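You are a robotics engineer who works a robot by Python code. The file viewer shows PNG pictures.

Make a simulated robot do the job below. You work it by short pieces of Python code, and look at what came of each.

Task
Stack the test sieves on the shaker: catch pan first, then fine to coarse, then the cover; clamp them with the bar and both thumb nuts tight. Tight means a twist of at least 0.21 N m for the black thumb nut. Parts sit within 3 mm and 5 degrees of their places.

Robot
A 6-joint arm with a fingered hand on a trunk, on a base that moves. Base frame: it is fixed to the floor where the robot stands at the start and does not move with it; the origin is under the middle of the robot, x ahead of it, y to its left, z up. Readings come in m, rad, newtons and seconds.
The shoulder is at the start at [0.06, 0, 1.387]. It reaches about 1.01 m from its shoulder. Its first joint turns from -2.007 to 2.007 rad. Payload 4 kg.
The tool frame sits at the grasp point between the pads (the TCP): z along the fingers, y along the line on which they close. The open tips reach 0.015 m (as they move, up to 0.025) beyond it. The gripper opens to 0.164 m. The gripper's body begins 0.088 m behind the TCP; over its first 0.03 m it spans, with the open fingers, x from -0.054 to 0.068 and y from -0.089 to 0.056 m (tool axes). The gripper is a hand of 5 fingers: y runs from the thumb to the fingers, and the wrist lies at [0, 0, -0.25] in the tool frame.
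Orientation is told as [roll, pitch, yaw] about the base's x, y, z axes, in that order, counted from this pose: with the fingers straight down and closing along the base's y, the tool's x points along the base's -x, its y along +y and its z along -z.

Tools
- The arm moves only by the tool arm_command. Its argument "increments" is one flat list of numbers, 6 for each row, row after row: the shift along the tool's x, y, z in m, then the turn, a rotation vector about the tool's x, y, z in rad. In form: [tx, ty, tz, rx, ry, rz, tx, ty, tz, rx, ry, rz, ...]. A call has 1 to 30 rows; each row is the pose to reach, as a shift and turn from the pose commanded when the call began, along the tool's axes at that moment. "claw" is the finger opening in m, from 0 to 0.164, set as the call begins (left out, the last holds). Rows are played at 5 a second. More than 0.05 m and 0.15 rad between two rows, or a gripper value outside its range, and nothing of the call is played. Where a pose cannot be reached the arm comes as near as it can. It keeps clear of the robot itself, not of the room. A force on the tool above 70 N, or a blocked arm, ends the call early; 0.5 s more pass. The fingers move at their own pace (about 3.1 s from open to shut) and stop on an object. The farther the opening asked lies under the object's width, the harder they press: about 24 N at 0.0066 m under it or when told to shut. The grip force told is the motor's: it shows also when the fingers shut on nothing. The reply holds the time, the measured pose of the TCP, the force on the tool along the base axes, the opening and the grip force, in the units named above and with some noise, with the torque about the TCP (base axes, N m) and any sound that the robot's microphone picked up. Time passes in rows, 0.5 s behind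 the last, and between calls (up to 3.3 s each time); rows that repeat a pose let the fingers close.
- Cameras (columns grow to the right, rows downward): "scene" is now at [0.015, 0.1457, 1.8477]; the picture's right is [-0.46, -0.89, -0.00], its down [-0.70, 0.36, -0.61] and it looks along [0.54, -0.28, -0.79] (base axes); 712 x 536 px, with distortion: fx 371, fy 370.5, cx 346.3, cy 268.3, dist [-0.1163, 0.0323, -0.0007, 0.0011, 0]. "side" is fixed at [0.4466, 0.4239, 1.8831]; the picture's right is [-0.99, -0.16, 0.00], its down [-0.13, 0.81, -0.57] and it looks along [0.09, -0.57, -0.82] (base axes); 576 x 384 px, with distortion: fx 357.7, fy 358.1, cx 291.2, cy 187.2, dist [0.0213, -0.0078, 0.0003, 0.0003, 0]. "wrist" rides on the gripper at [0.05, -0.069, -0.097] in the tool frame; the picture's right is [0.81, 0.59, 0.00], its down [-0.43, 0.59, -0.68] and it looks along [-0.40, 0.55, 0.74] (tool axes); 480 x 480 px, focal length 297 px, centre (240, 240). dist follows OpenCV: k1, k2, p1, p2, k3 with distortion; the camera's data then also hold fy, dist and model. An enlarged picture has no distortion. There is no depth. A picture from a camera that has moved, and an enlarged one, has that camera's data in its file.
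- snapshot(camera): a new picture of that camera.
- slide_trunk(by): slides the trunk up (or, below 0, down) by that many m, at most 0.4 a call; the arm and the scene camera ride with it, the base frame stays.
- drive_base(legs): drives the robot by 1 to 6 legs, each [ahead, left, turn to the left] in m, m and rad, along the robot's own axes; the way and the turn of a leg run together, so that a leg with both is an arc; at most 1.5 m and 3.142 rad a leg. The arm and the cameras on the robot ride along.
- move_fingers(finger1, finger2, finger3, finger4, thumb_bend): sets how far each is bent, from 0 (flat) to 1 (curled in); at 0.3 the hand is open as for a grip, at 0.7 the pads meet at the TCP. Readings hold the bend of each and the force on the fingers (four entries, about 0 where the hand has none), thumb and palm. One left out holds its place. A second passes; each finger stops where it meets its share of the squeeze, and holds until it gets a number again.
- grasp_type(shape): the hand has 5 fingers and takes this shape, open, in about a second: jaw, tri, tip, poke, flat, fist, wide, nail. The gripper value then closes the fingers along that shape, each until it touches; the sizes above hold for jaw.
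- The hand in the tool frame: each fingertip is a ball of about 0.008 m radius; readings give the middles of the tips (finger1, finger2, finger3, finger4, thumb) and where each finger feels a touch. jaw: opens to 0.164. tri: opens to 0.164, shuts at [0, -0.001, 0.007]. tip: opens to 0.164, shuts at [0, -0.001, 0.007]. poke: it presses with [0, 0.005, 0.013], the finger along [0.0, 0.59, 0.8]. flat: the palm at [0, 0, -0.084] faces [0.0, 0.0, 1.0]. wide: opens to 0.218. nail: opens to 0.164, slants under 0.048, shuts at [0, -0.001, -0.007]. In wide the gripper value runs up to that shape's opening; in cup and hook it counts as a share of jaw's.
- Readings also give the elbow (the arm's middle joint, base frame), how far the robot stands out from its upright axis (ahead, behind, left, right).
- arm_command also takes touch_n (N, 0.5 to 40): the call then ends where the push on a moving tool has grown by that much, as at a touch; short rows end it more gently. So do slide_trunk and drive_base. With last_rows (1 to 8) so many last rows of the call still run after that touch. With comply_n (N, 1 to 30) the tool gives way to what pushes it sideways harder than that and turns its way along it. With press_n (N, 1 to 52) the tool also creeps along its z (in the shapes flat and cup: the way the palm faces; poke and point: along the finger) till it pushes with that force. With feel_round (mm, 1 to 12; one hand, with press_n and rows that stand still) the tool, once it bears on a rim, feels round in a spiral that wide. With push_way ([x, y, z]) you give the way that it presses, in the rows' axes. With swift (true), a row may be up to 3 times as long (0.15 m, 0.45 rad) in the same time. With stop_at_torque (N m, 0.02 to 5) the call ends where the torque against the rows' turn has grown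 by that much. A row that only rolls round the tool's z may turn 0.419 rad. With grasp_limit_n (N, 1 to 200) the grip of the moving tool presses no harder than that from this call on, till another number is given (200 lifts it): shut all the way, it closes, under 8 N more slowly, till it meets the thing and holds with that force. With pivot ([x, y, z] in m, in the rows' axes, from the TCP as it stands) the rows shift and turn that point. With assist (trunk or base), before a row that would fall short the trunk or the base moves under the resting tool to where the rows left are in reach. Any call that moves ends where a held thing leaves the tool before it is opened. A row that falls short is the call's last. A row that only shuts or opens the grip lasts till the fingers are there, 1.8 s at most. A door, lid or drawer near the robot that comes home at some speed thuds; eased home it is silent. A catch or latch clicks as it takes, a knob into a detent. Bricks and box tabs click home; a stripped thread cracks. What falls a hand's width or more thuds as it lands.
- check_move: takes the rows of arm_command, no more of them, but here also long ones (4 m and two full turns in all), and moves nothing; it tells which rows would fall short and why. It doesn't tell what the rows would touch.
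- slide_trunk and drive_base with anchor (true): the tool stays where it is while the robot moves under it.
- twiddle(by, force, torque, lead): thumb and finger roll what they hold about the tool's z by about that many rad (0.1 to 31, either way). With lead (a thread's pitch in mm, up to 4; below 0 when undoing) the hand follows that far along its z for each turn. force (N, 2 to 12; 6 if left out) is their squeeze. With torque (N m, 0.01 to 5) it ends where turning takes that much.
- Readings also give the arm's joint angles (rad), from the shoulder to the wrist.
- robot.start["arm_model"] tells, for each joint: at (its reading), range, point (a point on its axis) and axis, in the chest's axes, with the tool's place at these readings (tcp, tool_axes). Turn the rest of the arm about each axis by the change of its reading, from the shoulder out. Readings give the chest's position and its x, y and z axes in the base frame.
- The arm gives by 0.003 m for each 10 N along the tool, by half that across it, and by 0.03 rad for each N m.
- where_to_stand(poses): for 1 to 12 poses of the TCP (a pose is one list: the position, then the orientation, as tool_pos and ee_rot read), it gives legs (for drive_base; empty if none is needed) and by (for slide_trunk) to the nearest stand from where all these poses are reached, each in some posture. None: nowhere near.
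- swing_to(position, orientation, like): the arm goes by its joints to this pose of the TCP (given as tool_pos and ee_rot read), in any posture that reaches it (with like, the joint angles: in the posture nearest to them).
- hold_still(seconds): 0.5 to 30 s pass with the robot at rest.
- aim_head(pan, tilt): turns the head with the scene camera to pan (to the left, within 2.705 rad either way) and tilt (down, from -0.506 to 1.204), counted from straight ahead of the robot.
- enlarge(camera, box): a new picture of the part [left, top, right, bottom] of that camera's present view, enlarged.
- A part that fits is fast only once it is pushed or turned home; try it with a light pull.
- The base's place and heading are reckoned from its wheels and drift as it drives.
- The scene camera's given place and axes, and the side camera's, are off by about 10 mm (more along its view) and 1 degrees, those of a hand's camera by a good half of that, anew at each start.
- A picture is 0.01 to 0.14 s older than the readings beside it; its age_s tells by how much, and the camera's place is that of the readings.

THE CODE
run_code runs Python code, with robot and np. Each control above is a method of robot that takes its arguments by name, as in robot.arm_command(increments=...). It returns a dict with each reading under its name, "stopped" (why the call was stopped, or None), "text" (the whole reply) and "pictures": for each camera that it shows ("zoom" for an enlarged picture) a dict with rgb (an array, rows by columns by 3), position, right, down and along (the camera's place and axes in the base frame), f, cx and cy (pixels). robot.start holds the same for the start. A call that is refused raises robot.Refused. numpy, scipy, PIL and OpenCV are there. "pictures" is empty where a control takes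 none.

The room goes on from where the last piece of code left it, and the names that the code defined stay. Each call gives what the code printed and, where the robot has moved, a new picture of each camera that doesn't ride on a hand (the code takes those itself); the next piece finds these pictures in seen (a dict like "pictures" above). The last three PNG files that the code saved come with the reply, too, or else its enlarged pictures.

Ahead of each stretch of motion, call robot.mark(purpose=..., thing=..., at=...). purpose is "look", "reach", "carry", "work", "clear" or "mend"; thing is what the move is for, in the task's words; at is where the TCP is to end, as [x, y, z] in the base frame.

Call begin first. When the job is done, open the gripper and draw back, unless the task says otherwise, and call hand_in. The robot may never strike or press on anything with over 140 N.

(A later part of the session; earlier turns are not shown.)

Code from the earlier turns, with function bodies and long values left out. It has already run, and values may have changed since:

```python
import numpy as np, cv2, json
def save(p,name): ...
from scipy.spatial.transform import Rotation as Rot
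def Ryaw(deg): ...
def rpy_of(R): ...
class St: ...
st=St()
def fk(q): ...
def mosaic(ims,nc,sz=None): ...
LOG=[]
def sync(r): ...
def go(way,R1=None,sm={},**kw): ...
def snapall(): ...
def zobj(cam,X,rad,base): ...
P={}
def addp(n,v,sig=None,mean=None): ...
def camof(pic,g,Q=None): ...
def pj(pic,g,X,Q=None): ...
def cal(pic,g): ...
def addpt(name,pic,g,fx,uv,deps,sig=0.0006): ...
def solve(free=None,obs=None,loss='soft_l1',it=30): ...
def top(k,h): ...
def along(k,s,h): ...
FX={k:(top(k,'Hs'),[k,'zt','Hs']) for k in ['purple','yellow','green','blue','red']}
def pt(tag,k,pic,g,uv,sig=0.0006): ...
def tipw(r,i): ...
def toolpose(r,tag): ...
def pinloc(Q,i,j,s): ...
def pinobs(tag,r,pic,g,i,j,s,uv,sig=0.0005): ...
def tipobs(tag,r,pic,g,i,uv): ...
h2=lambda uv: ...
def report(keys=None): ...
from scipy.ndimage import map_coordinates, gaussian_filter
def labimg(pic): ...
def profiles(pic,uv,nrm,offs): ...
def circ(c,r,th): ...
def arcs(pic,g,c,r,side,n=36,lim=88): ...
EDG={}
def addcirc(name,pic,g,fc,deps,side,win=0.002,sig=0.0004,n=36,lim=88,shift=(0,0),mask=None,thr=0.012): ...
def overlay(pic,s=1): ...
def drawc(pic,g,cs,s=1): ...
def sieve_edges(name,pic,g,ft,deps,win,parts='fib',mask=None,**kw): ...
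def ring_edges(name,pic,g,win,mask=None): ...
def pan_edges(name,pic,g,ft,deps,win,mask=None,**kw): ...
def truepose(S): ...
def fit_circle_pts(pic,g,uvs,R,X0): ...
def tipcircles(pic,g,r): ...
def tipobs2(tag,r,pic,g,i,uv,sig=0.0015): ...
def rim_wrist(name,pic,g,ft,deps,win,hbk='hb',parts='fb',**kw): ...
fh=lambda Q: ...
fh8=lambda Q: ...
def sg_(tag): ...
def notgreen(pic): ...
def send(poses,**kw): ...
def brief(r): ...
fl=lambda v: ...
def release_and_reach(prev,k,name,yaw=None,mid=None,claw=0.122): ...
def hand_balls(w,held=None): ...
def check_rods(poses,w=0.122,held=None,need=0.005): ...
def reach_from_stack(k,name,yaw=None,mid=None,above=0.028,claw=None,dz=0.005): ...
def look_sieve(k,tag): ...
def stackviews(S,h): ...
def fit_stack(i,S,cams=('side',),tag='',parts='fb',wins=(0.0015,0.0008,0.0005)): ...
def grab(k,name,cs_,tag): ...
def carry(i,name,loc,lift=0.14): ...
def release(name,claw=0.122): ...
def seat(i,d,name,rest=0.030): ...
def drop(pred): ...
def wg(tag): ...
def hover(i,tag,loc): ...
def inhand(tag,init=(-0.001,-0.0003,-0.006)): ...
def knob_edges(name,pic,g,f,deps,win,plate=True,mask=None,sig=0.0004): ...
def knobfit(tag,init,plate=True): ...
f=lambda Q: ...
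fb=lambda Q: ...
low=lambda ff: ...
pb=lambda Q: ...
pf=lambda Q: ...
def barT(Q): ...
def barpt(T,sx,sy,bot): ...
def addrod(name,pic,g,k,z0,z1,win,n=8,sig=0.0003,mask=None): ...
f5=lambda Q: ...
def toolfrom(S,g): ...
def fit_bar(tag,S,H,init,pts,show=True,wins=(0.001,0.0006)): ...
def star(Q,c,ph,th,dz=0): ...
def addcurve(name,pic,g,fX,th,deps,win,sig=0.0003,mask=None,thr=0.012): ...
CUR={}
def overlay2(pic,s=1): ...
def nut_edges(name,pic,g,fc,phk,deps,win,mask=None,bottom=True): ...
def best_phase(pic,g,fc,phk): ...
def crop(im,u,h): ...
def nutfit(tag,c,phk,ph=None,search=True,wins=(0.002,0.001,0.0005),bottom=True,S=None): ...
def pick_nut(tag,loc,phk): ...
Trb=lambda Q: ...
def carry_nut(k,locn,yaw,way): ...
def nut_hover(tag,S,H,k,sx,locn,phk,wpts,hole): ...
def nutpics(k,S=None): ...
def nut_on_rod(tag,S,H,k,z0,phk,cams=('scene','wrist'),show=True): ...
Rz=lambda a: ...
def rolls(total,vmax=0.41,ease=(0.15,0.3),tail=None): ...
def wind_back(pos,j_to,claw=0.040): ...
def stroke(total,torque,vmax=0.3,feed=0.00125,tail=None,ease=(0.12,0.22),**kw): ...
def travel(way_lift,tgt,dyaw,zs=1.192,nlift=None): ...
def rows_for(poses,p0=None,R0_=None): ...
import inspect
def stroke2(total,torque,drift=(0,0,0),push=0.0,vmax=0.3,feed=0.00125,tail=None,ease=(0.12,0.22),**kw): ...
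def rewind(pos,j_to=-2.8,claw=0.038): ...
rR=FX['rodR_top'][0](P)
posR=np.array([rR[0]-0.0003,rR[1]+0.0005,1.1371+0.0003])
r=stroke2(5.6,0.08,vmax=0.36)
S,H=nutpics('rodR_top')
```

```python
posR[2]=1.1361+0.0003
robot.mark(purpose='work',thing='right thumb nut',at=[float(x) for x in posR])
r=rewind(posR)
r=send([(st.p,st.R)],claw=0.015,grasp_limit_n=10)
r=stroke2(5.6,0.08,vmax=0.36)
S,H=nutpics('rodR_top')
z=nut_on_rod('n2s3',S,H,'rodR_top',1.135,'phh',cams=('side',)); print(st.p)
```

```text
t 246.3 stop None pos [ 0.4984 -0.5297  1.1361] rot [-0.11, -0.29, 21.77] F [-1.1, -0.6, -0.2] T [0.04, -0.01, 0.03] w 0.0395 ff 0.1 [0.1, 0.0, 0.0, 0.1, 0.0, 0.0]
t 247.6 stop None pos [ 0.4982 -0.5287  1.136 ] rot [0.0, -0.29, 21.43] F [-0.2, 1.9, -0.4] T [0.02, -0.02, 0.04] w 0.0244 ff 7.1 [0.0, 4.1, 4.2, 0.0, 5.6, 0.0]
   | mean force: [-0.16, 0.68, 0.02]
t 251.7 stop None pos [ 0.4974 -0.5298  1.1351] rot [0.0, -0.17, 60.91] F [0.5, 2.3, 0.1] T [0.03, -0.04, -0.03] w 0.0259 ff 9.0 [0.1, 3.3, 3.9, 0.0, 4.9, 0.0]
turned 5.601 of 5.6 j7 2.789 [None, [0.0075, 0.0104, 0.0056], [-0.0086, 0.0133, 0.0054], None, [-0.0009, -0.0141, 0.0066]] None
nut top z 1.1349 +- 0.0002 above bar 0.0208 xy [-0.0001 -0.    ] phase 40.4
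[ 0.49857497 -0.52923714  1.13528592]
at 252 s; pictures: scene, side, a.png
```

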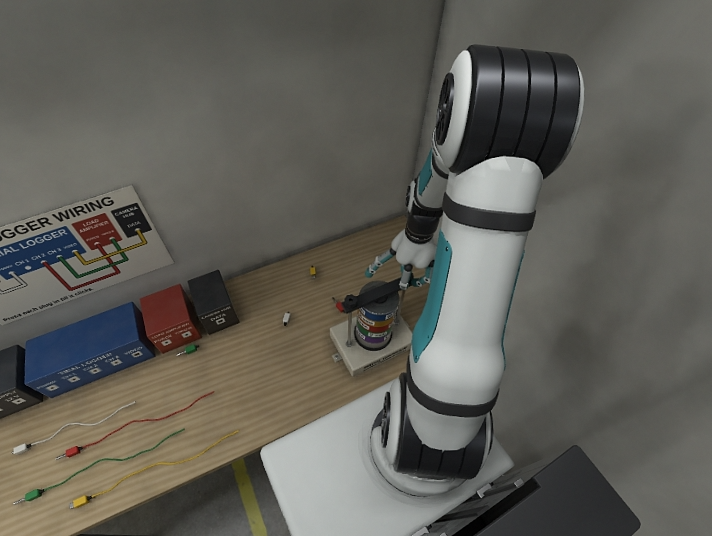

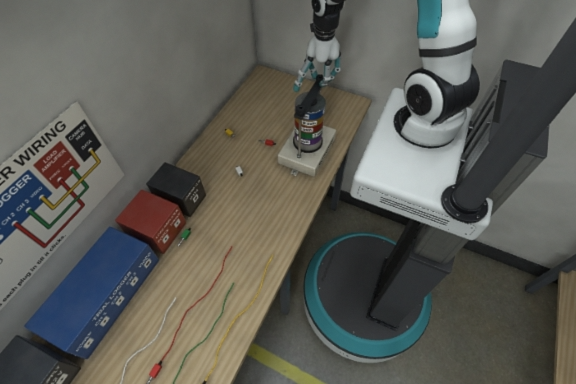

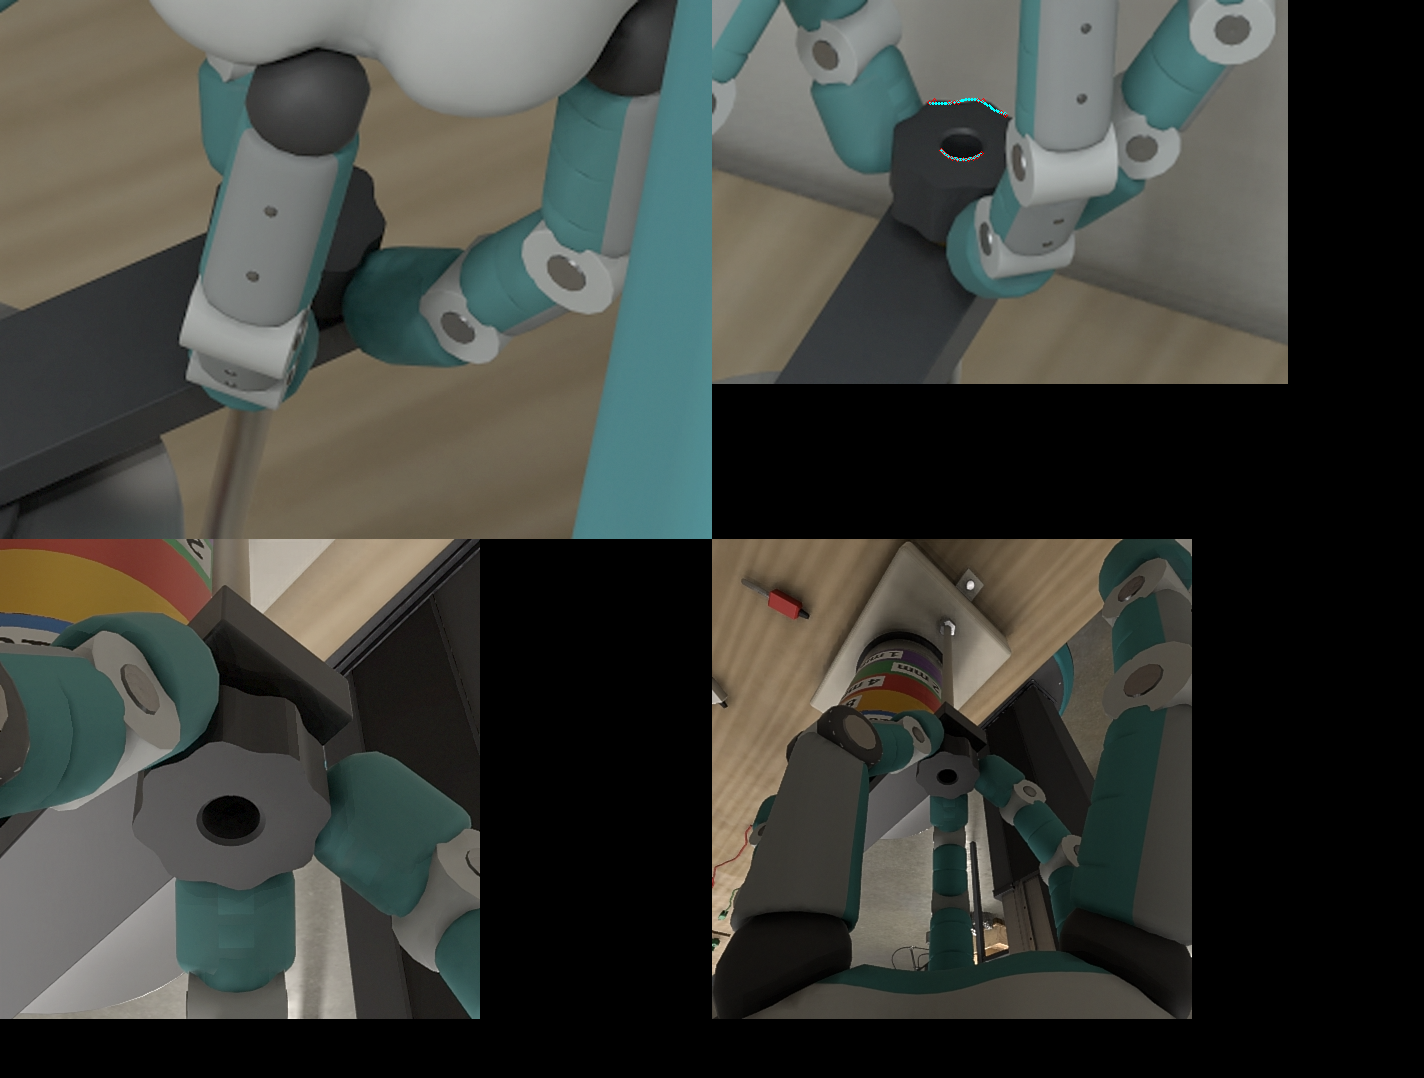

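```python
posR[2]=1.1349+0.0001; posR[1]-=0.0002
robot.mark(purpose='work',thing='right thumb nut',at=[float(x) for x in posR])
r=rewind(posR)
r=send([(st.p,st.R)],claw=0.012,grasp_limit_n=13)
r=stroke2(5.6,0.11,vmax=0.22,ease=(0.1,0.18))
print(r['text'][:300])
S,H=nutpics('rodR_top')
z=nut_on_rod('n2s4',S,H,'rodR_top',1.134,'phh',cams=('side',)); print(st.p)
```

```text
t 256.3 stop None pos [ 0.4976 -0.5313  1.1353] rot [0.11, -0.11, 21.03] F [0.4, -0.4, 0.2] T [-0.03, 0.0, 0.02] w 0.0388 ff 0.0 [0.0, 0.0, 0.1, 0.0, 0.0, 0.0]
t 257.6 stop None pos [ 0.4974 -0.5312  1.1351] rot [0.11, -0.06, 20.8] F [-0.3, 1.0, -0.2] T [0.04, -0.01, -0.01] w 0.0251 ff 8.8 [0.1, 4.8, 5.8, 0.0, 7.3, 0.1]
   | mean force: [-0.09, 0.58, 0.18]
t 263.6 stop None pos [ 0.4979 -0.5301  1.1351] rot [-0.06, -0.23, 59.93] F [2.3, 0.8, -0.2] T [0.04, -0.02, 0.06] w 0.0259 ff 12.9 [0.1, 6.1, 7.5, 0.0, 10.6, 0.1]
turned 5.599 of 5.6 j7 2.805 [None, [0.0073, 0.0112, 0.0052], [-0.0092, 0.0127, 0.006], None, [-0.0001, -0.0139, 0.0062]] None
time: 263.6
tool_pos: [0.4979, -0.5301, 1.1351]
ee_rot: [-0.001, -0.004, 1.046]
wrist_force: [2.3, 0.8, -0.2]
ft_torque: [0.04, -0.02, 0.06]
gripper_width: 0.0259
finger_force: 12.9
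shape: tip
bend: [0.27, 0.65, 0.64, 0.27, 0.63]
finger forces: [0.1, 6.1, 7.5, 0.0, 10.6, 0.1]
fingertips: [[0.0893, -
nut top z 1.1338 +- 0.0002 above bar 0.0197 xy [-0.0001 -0.    ] phase 40.3
[ 0.49857497 -0.52943714  1.13388592]
at 264 s; pictures: scene, side, a.png
```

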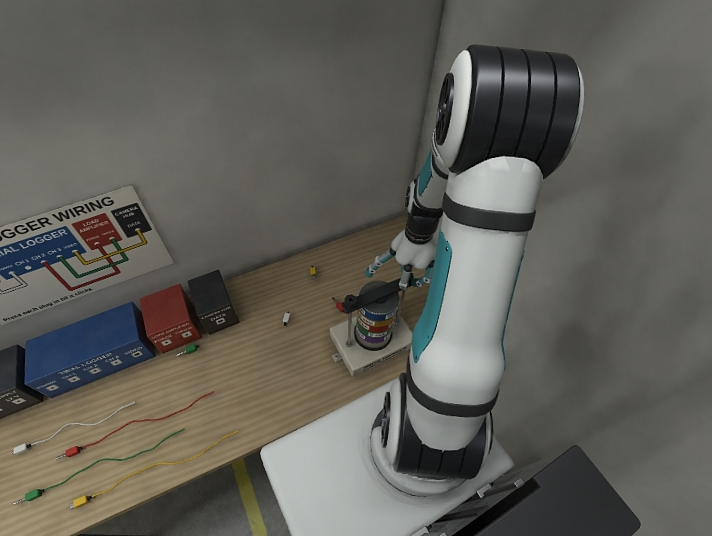

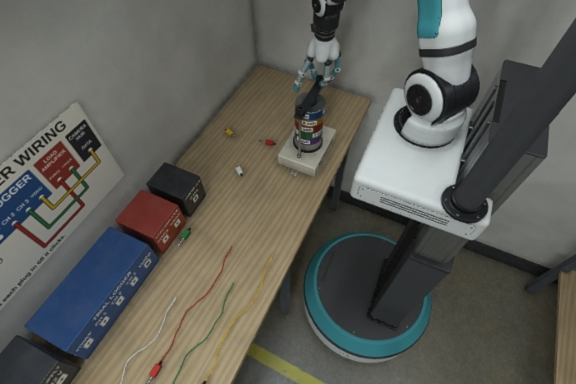

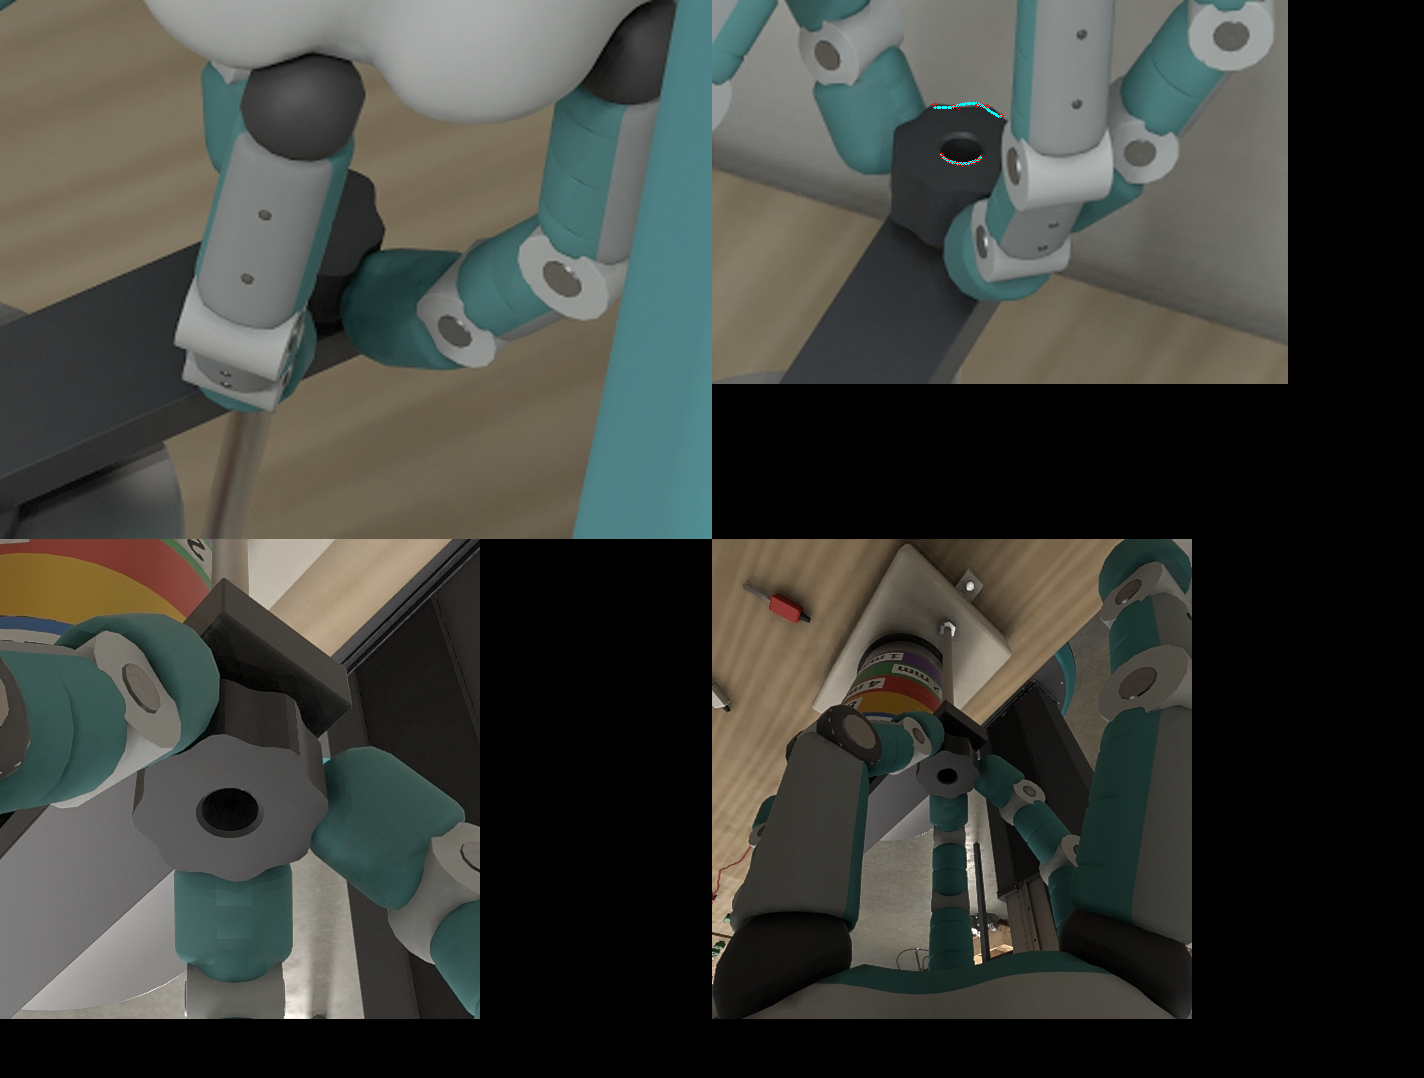

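```python
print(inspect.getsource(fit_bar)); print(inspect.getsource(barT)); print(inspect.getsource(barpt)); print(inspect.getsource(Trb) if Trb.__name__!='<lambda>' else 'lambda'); print(P['rb'],P['bdim'])
rL=FX['rodL_top'][0](P); cen=(rL+rR)/2
B={cam:zobj(cam,cen+[0,0,-0.008],0.11,S) for cam in ['scene','side']}
L={cam:zobj(cam,rL+[0,0,0.0],0.035,S) for cam in ['scene','side']}
save(mosaic([B['scene'],B['side'],L['scene'],L['side']],2),'a.png')
```

```text
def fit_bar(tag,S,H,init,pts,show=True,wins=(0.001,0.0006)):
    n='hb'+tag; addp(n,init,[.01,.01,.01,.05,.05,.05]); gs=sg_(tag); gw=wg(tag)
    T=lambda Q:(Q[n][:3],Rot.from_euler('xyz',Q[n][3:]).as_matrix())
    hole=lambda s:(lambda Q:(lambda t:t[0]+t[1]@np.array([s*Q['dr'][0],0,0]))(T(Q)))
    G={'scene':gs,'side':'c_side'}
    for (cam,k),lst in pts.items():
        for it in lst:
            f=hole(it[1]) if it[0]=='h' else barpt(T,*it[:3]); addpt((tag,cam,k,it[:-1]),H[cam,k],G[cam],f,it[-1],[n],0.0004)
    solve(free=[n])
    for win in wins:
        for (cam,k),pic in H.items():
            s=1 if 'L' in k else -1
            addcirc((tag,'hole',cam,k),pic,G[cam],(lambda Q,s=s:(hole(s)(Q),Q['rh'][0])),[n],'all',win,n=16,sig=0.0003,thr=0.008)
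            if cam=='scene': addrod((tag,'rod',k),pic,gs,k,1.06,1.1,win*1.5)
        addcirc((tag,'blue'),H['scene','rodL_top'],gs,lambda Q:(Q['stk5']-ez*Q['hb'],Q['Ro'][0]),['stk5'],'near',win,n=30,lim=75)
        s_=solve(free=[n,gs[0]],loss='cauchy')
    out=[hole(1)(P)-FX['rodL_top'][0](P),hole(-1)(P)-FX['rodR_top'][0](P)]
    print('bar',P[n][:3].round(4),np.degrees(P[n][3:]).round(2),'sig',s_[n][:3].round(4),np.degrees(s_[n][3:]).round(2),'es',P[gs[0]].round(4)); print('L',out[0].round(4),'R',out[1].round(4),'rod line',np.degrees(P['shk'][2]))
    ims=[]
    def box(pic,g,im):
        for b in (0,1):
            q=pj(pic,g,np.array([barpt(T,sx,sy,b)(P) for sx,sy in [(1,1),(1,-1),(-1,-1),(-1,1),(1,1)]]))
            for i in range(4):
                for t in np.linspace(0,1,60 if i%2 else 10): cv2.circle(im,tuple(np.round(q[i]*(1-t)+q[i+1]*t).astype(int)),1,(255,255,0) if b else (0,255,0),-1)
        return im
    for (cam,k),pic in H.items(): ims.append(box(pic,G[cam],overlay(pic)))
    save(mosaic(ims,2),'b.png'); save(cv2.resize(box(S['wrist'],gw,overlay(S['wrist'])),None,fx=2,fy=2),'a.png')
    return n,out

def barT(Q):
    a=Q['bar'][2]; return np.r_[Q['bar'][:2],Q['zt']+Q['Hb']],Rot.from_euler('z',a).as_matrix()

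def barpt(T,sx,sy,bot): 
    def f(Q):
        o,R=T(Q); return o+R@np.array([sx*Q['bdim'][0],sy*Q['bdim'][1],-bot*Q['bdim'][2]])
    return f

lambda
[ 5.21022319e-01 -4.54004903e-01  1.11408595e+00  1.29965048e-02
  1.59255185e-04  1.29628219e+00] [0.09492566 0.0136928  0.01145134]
at 264 s; pictures: a.png
```

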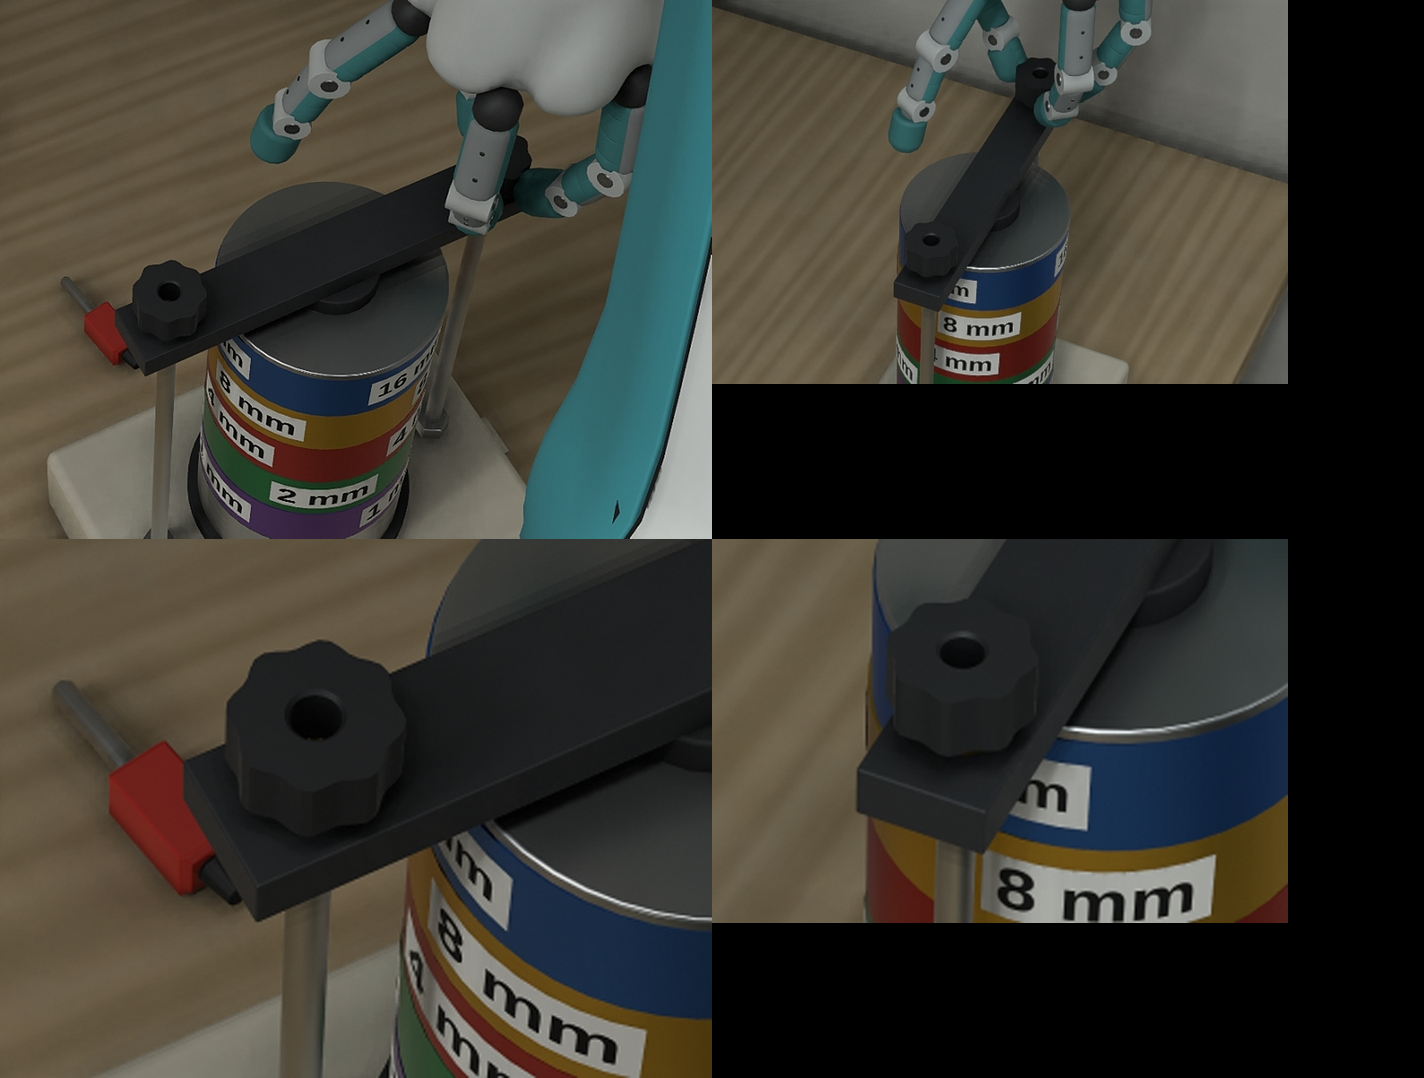

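```python
Rr={cam:zobj(cam,rR+[0,0,0.0],0.035,S) for cam in ['scene','side']}
def boxim(pic,g,T,gain=2.2):
    im=np.clip(np.asarray(pic['rgb']).astype(float)*gain,0,255).astype(np.uint8).copy()
    for b in (0,1):
        q=pj(pic,g,np.array([barpt(T,sx,sy,b)(P) for sx,sy in [(1,1),(1,-1),(-1,-1),(-1,1),(1,1)]]))
        for i in range(4):
            for t in np.linspace(0,1,80 if i%2 else 10): cv2.circle(im,tuple(np.round(q[i]*(1-t)+q[i+1]*t).astype(int)),1,(255,255,0) if b else (0,255,0),-1)
    return im
save(mosaic([boxim(L['scene'],'c_scene',Trb),boxim(Rr['scene'],'c_scene',Trb),boxim(L['side'],'c_side',Trb),boxim(Rr['side'],'c_side',Trb)],2),'a.png')
L['wrist']=H['wrist']
nut_on_rod('n1x',S,L,'rodL_top',1.1348,'phh',cams=('side',),show=False)
nut_on_rod('n1y',S,L,'rodL_top',1.1348,'phh',cams=('scene',),show=False)
```

```text
nut top z 1.1348 +- 0.0002 above bar 0.0207 xy [-0.0001 -0.    ] phase 40.5
nut top z 1.1346 +- 0.0003 above bar 0.0206 xy [ 0. -0.] phase 40.7
at 264 s; pictures: a.png
```

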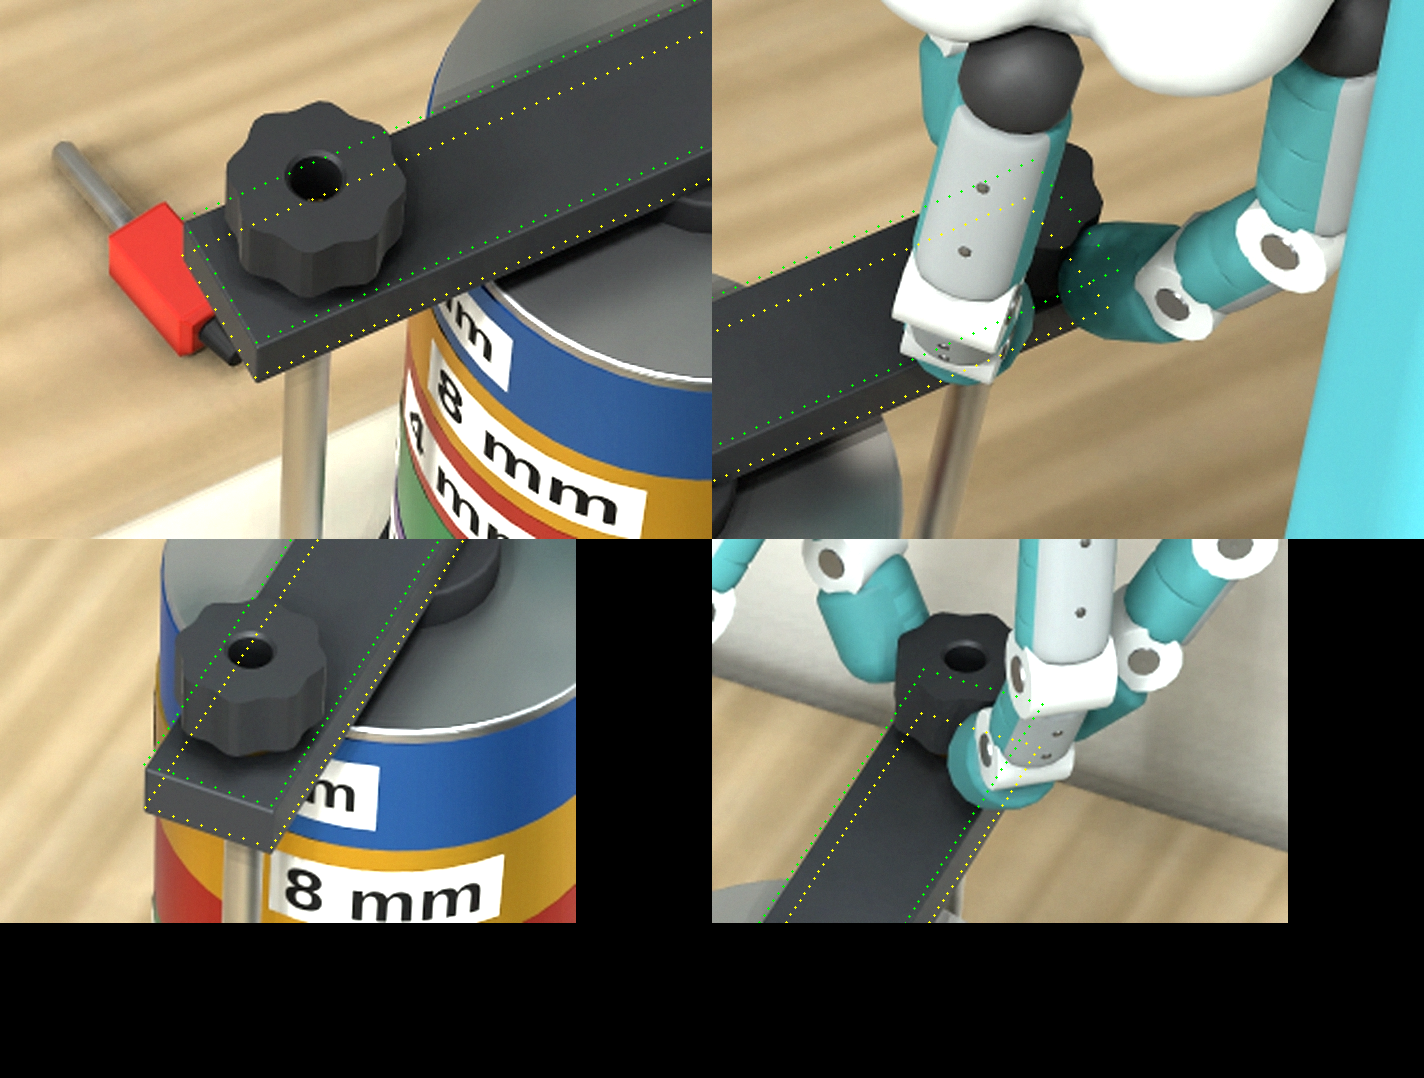

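```python
posR[2]=1.1338+0.0002
robot.mark(purpose='work',thing='right thumb nut',at=[float(x) for x in posR])
r=rewind(posR)
r=send([(st.p,st.R)],claw=0.005,grasp_limit_n=22)
print(r['text'][-500:])
r=stroke2(4.2,0.17,vmax=0.15,ease=(0.08,))
print(r['text'])
S,H=nutpics('rodR_top')
z=nut_on_rod('n2s5',S,H,'rodR_top',1.1333,'phh',cams=('side',)); print(st.p)
```

```text
t 268.3 stop None pos [ 0.4979 -0.5303  1.1353] rot [-0.06, -0.23, 21.2] F [-0.6, -0.3, -0.2] T [0.03, -0.04, 0.01] w 0.0389 ff 0.1 [0.0, 0.0, 0.0, 0.0, 0.0, 0.1]
t 269.6 stop None pos [ 0.4969 -0.5303  1.1338] rot [0.17, -0.17, 21.14] F [-0.6, -0.6, 0.7] T [0.02, -0.01, 0.0] w 0.0252 ff 15.6 [0.1, 7.3, 10.2, 0.1, 14.1, 0.0]
   | mean force: [-0.16, 0.18, 0.76]
98, 0.0127, 0.0061], -, [-0.0006, -0.0124, 0.0058]]
joint angles: [0.599, 0.37, 0.0, 2.19, 0.009, 0.581, -2.805]
elbow: [0.3313, -0.3389, 1.7018]
joints allow a turn about the tool's z of: [5.76, -0.175]
trunk travel left (down, up): [-0.915, 0.075]
robot x, y, heading: [0.1642, -0.2003, -0.259]
stands out: [0.524, 0.331, 0.318, 0.352]
chest position: [0.166, -0.1994, 1.3877]
chest axes: [[0.9664, -0.2572, -0.001], [0.2572, 0.9664, 0.0001], [0.0009, -0.0003, 1.0]]
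head pan, tilt: [-0.478, 0.909]
t 275.8 stop None pos [ 0.4998 -0.5293  1.1337] rot [-0.23, 0.23, 140.6] F [5.7, 0.7, 0.6] T [0.07, -0.04, 0.04] w 0.0248 ff 21.7 [0.0, 9.5, 13.8, 0.0, 22.2, 0.0]
turned 4.203 of 4.2 j7 1.398 [None, [0.0077, 0.0113, 0.005], [-0.0101, 0.0119, 0.0055], None, [-0.0017, -0.0148, 0.0059]] None
time: 275.8
tool_pos: [0.4998, -0.5293, 1.1337]
ee_rot: [-0.004, 0.004, 2.454]
wrist_force: [5.7, 0.7, 0.6]
ft_torque: [0.07, -0.04, 0.04]
gripper_width: 0.0248
finger_force: 21.7
shape: tip
bend: [0.27, 0.66, 0.64, 0.28, 0.64]
finger forces: [0.0, 9.5, 13.8, 0.0, 22.2, 0.0]
fingertips: [[0.0885, -0.0287, 0.0045], [0.01, 0.0158, 0.0048], [-0.0135, 0.0174, 0.006], [-0.09, -0.0294, 0.0043], [0.0003, -0.0186, 0.0065]]
touch: [-, [0.0077, 0.0113, 0.005], [-0.0101, 0.0119, 0.0055], -, [-0.0017, -0.0148, 0.0059]]
joint angles: [0.595, 0.372, 0.0, 2.192, 0.009, 0.574, 1.398]
elbow: [0.3313, -0.3389, 1.7018]
joints allow a turn about the tool's z of: [1.571, -4.363]
trunk travel left (down, up): [-0.915, 0.075]
robot x, y, heading: [0.1642, -0.2003, -0.259]
stands out: [0.513, 0.331, 0.318, 0.314]
chest position: [0.1667, -0.1988, 1.3869]
chest axes: [[0.9663, -0.2573, -0.0017], [0.2573, 0.9663, -0.0002], [0.0017, -0.0002, 1.0]]
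head pan, tilt: [-0.478, 0.909]
nut top z 1.1329 +- 0.0002 above bar 0.0189 xy [-0.0001 -0.    ] phase 40.7
[ 0.49857497 -0.52943714  1.13316444]
at 276 s; pictures: scene, side, a.png
```

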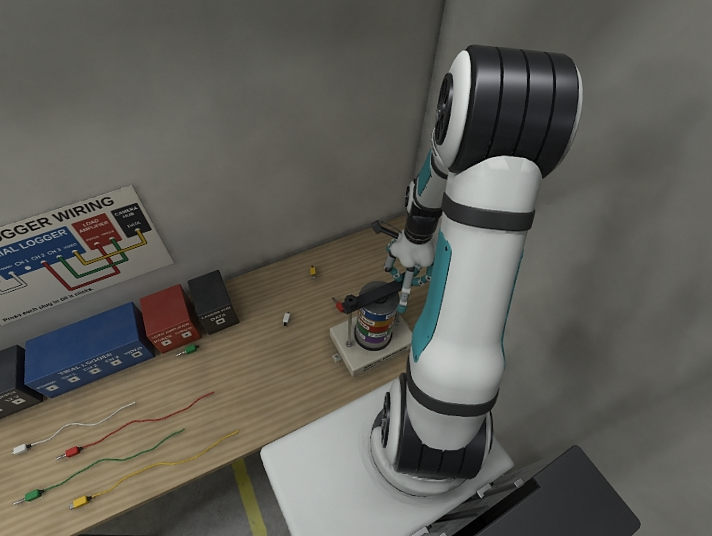

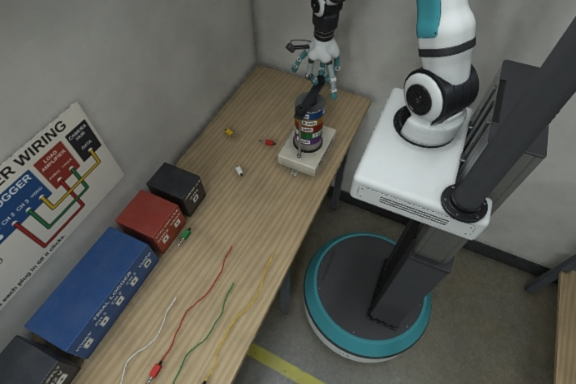

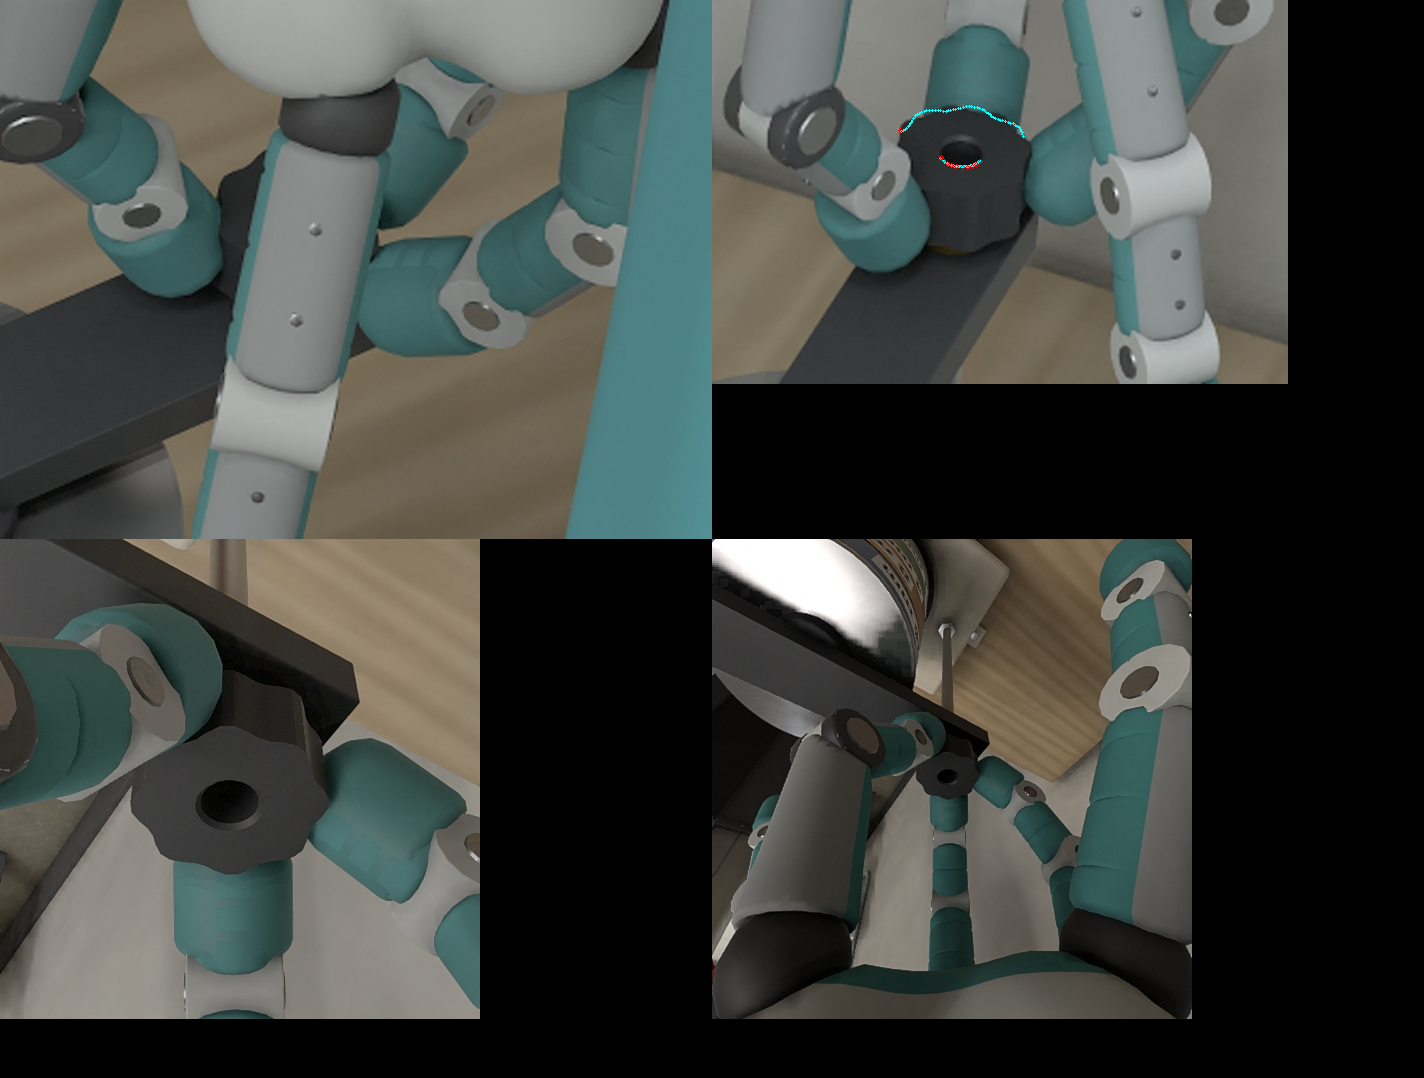

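```python
def barfit(tag,S,show=True):
    L={cam:zobj(cam,rL+[0,0,0.0],0.035,S) for cam in ['scene','side']}; Rr={cam:zobj(cam,rR+[0,0,0.0],0.035,S) for cam in ['scene','side']}
    n='bf'+tag; addp(n,P['rb'].copy(),[.002,.002,.002,.02,.03,.02]); T=lambda Q:(Q[n][:3],Rot.from_euler('xyz',Q[n][3:]).as_matrix())
    def edge(sy,b): return lambda Q,th:(lambda t:t[0]+np.c_[th,np.full(len(th),sy*Q['bdim'][1]),np.full(len(th),-b*Q['bdim'][2])]@t[1].T)(T(Q))
    def end(sx,b): return lambda Q,th:(lambda t:t[0]+np.c_[np.full(len(th),sx*Q['bdim'][0]),th,np.full(len(th),-b*Q['bdim'][2])]@t[1].T)(T(Q))
    for win in [0.0016,0.0008]:
        for cam,g in [('scene','c_scene'),('side','c_side')]:
            for nm,pic,ths in [('L',L[cam],np.linspace(0.03,0.092,18)),('R',Rr[cam],np.linspace(-0.075,-0.025,18))]:
                m=notgreen(pic)
                addcurve((tag,cam,nm,'far'),pic,g,edge(-1,0),ths if nm=='R' else np.linspace(0.02,0.05,10),[n],win,mask=m,thr=0.01)
                addcurve((tag,cam,nm,'near'),pic,g,edge(1,1),ths if nm=='R' else np.linspace(0.055,0.092,12),[n],win,mask=m,thr=0.01)
            addcurve((tag,cam,'end'),L[cam],g,end(1,1),np.linspace(-0.012,0.012,8),[n],win,thr=0.01)
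        s=solve(free=[n],loss='cauchy')
    o,R=T(P); print('bar',P[n][:3].round(4),np.degrees(P[n][3:]).round(2),'sig',s[n][:3].round(4),np.degrees(s[n][3:]).round(2),'z at L/R',(o+R@[0.078,0,0])[2].round(4),(o+R@[-0.078,0,0])[2].round(4))
    if show: save(mosaic([boxim(L['scene'],'c_scene',T),boxim(Rr['scene'],'c_scene',T),boxim(L['side'],'c_side',T),boxim(Rr['side'],'c_side',T)],2),'a.png')
    return L,Rr
Lold=L
L,Rr=barfit('b1',S)
br=lambda p:np.clip(np.asarray(p['rgb']).astype(float)*2.5,0,255).astype(np.uint8)
save(mosaic([br(Lold['scene']),br(L['scene']),br(Lold['side']),br(L['side'])],2),'b.png')
```

```text
bar [ 0.5204 -0.4536  1.1135] [-0.26  0.52 74.02] sig [0.0002 0.0002 0.0004] [0.74 0.29 0.13] z at L/R 1.1128 1.1142
at 276 s; pictures: a.png, b.png
```

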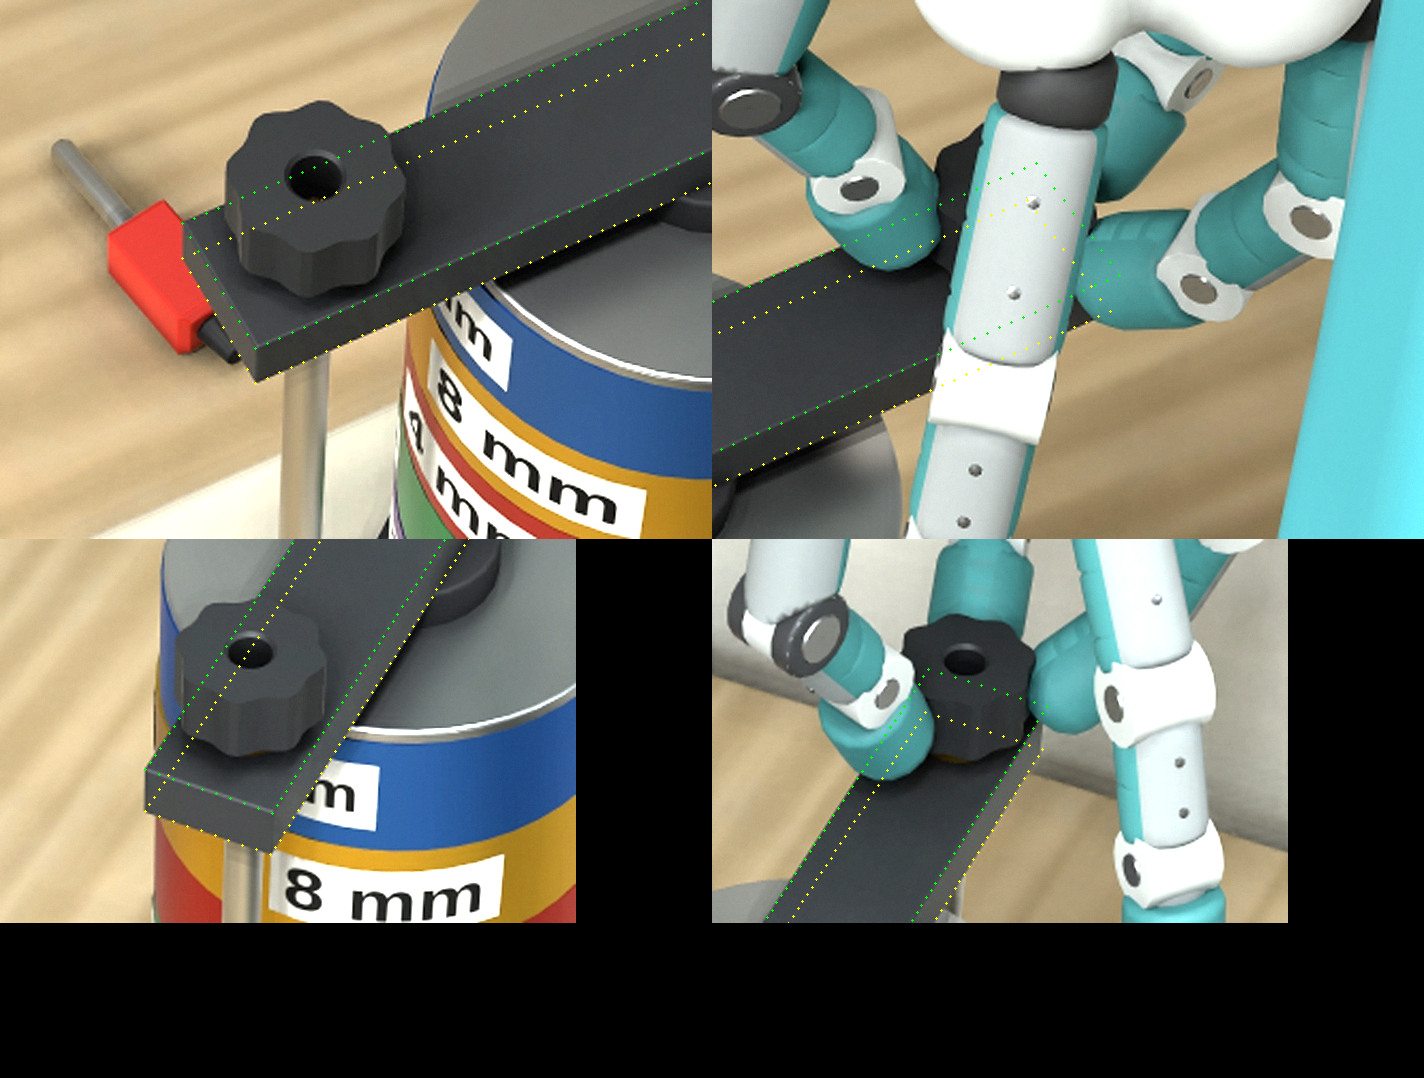

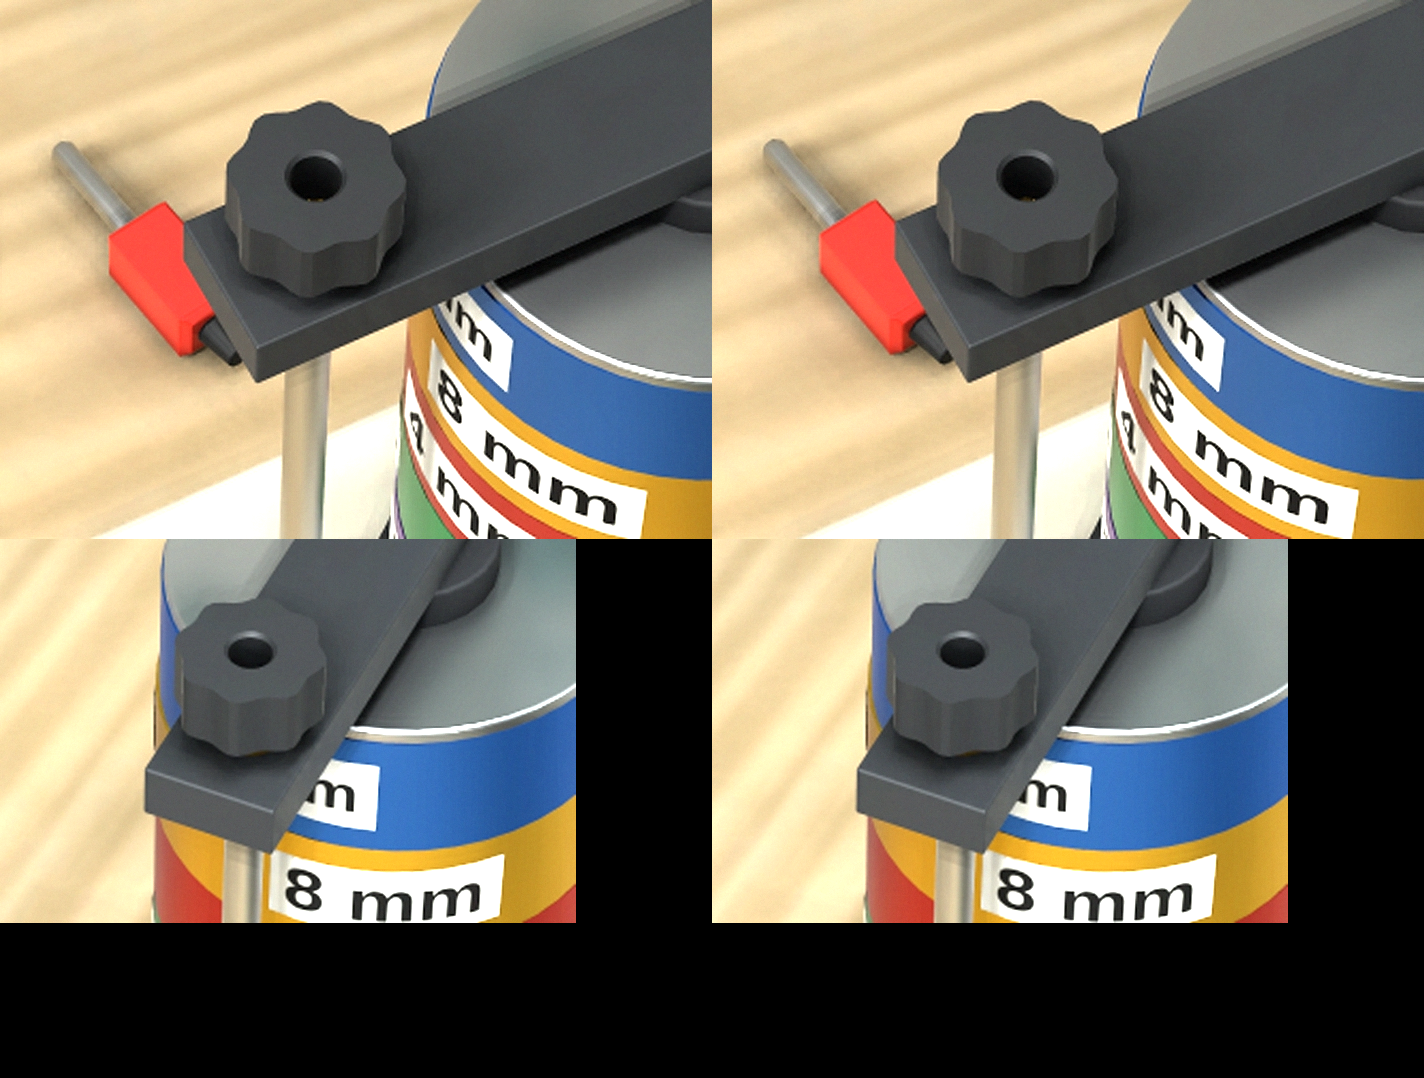

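```python
pics={}
for k,v in CUR.items():
    if isinstance(k,tuple) and str(k[0]).startswith('n2') and ('side' in k or 'dn' in k): pics[k[0]]=v[0]
print(list(pics))
ims=[]
for t in ['n2a','n2s1','n2s2','n2s3','n2s4','n2s5']:
    if t in pics:
        im=br(pics[t])[80:384,40:380]; ims.append(cv2.resize(im,None,fx=1.5,fy=1.5,interpolation=cv2.INTER_CUBIC))
        g=np.asarray(pics[t]['rgb']).astype(float).mean(2)
        out=[]
        for row in (300,340,360):
            pr=gaussian_filter(g[row-1:row+2].mean(0),0.8); dd=np.gradient(pr); x0=np.argmin(dd[50:170])+50; x1=np.argmax(dd[200:310])+200
            sub=lambda x:x+0.5*(dd[x-1]-dd[x+1])/(dd[x-1]-2*dd[x]+dd[x+1])
            out+= [round(sub(x0),1),round(sub(x1),1)]
        print(t,out)
save(mosaic(ims,3),'a.png'); _=robot.snapshot(camera='side')
```

```text
[]
Traceback (most recent call last):
  File "code95", line 16, in <module>
    save(mosaic(ims,3),'a.png'); _=robot.snapshot(camera='side')
         ~~~~~~^^^^^^^
  File "code7", line 11, in mosaic
    h=max(i.shape[0] for i in ims);w=max(i.shape[1] for i in ims)
ValueError: max() iterable argument is empty
at 276 s; pictures: none, as the robot has not moved
```

```python
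print(list(CUR)[-10:]); print(list(EDG)[-14:])
pics={}
for k,v in EDG.items():
    if isinstance(k,tuple) and str(k[0]).startswith('n2') and 'side' in k: pics[k[0]]=v[0]
print(list(pics))
ims=[]
for t in ['n2a','n2s1','n2s2','n2s3','n2s4','n2s5']:
    if t in pics:
        im=br(pics[t])[80:384,40:380]; ims.append(cv2.resize(im,None,fx=1.5,fy=1.5,interpolation=cv2.INTER_CUBIC))
        g=np.asarray(pics[t]['rgb']).astype(float).mean(2)
        out=[]
        for row in (300,340,360):
            pr=gaussian_filter(g[row-1:row+2].mean(0),0.8); dd=np.gradient(pr); x0=np.argmin(dd[50:170])+50; x1=np.argmax(dd[200:310])+200
            sub=lambda x:x+0.5*(dd[x-1]-dd[x+1])/(dd[x-1]-2*dd[x]+dd[x+1])
            out+= [round(sub(x0),1),round(sub(x1),1)]
        print(t,out)
if ims: save(mosaic(ims,3),'a.png')
_=robot.snapshot(camera='side')
```

```text
[('b1', 'scene', 'L', 'far'), ('b1', 'scene', 'L', 'near'), ('b1', 'scene', 'R', 'far'), ('b1', 'scene', 'R', 'near'), ('b1', 'scene', 'end'), ('b1', 'side', 'L', 'far'), ('b1', 'side', 'L', 'near'), ('b1', 'side', 'R', 'far'), ('b1', 'side', 'R', 'near'), ('b1', 'side', 'end')]
[('t2', 'scene', 'h'), ('t3', 'side', 'h'), (('wn2a', 'n'), 'h'), (('wn2b', 'n'), 'h'), (('wn2c', 'n'), 'h'), ('n2h', 'wh'), ('n2a', 'side', 'h'), ('n2s1', 'side', 'h'), ('n2s2', 'side', 'h'), ('n2s3', 'side', 'h'), ('n2s4', 'side', 'h'), ('n1x', 'side', 'h'), ('n1y', 'scene', 'h'), ('n2s5', 'side', 'h')]
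['n2a', 'n2s1', 'n2s2', 'n2s3', 'n2s4', 'n2s5']
n2a [np.float64(115.4), np.float64(285.1), np.float64(89.3), np.float64(259.9), np.float64(76.4), np.float64(246.9)]
n2s1 [np.float64(115.4), np.float64(285.1), np.float64(89.3), np.float64(259.9), np.float64(76.3), np.float64(247.0)]
n2s2 [np.float64(115.4), np.float64(285.1), np.float64(89.3), np.float64(259.9), np.float64(76.4), np.float64(247.0)]
n2s3 [np.float64(115.4), np.float64(285.1), np.float64(89.2), np.float64(259.8), np.float64(76.4), np.float64(246.9)]
n2s4 [np.float64(120.7), np.float64(265.6), np.float64(94.3), np.float64(264.4), np.float64(81.2), np.float64(252.0)]
n2s5 [np.float64(120.8), np.float64(289.5), np.float64(94.4), np.float64(264.3), np.float64(81.1), np.float64(252.1)]
at 276 s; pictures: a.png
```

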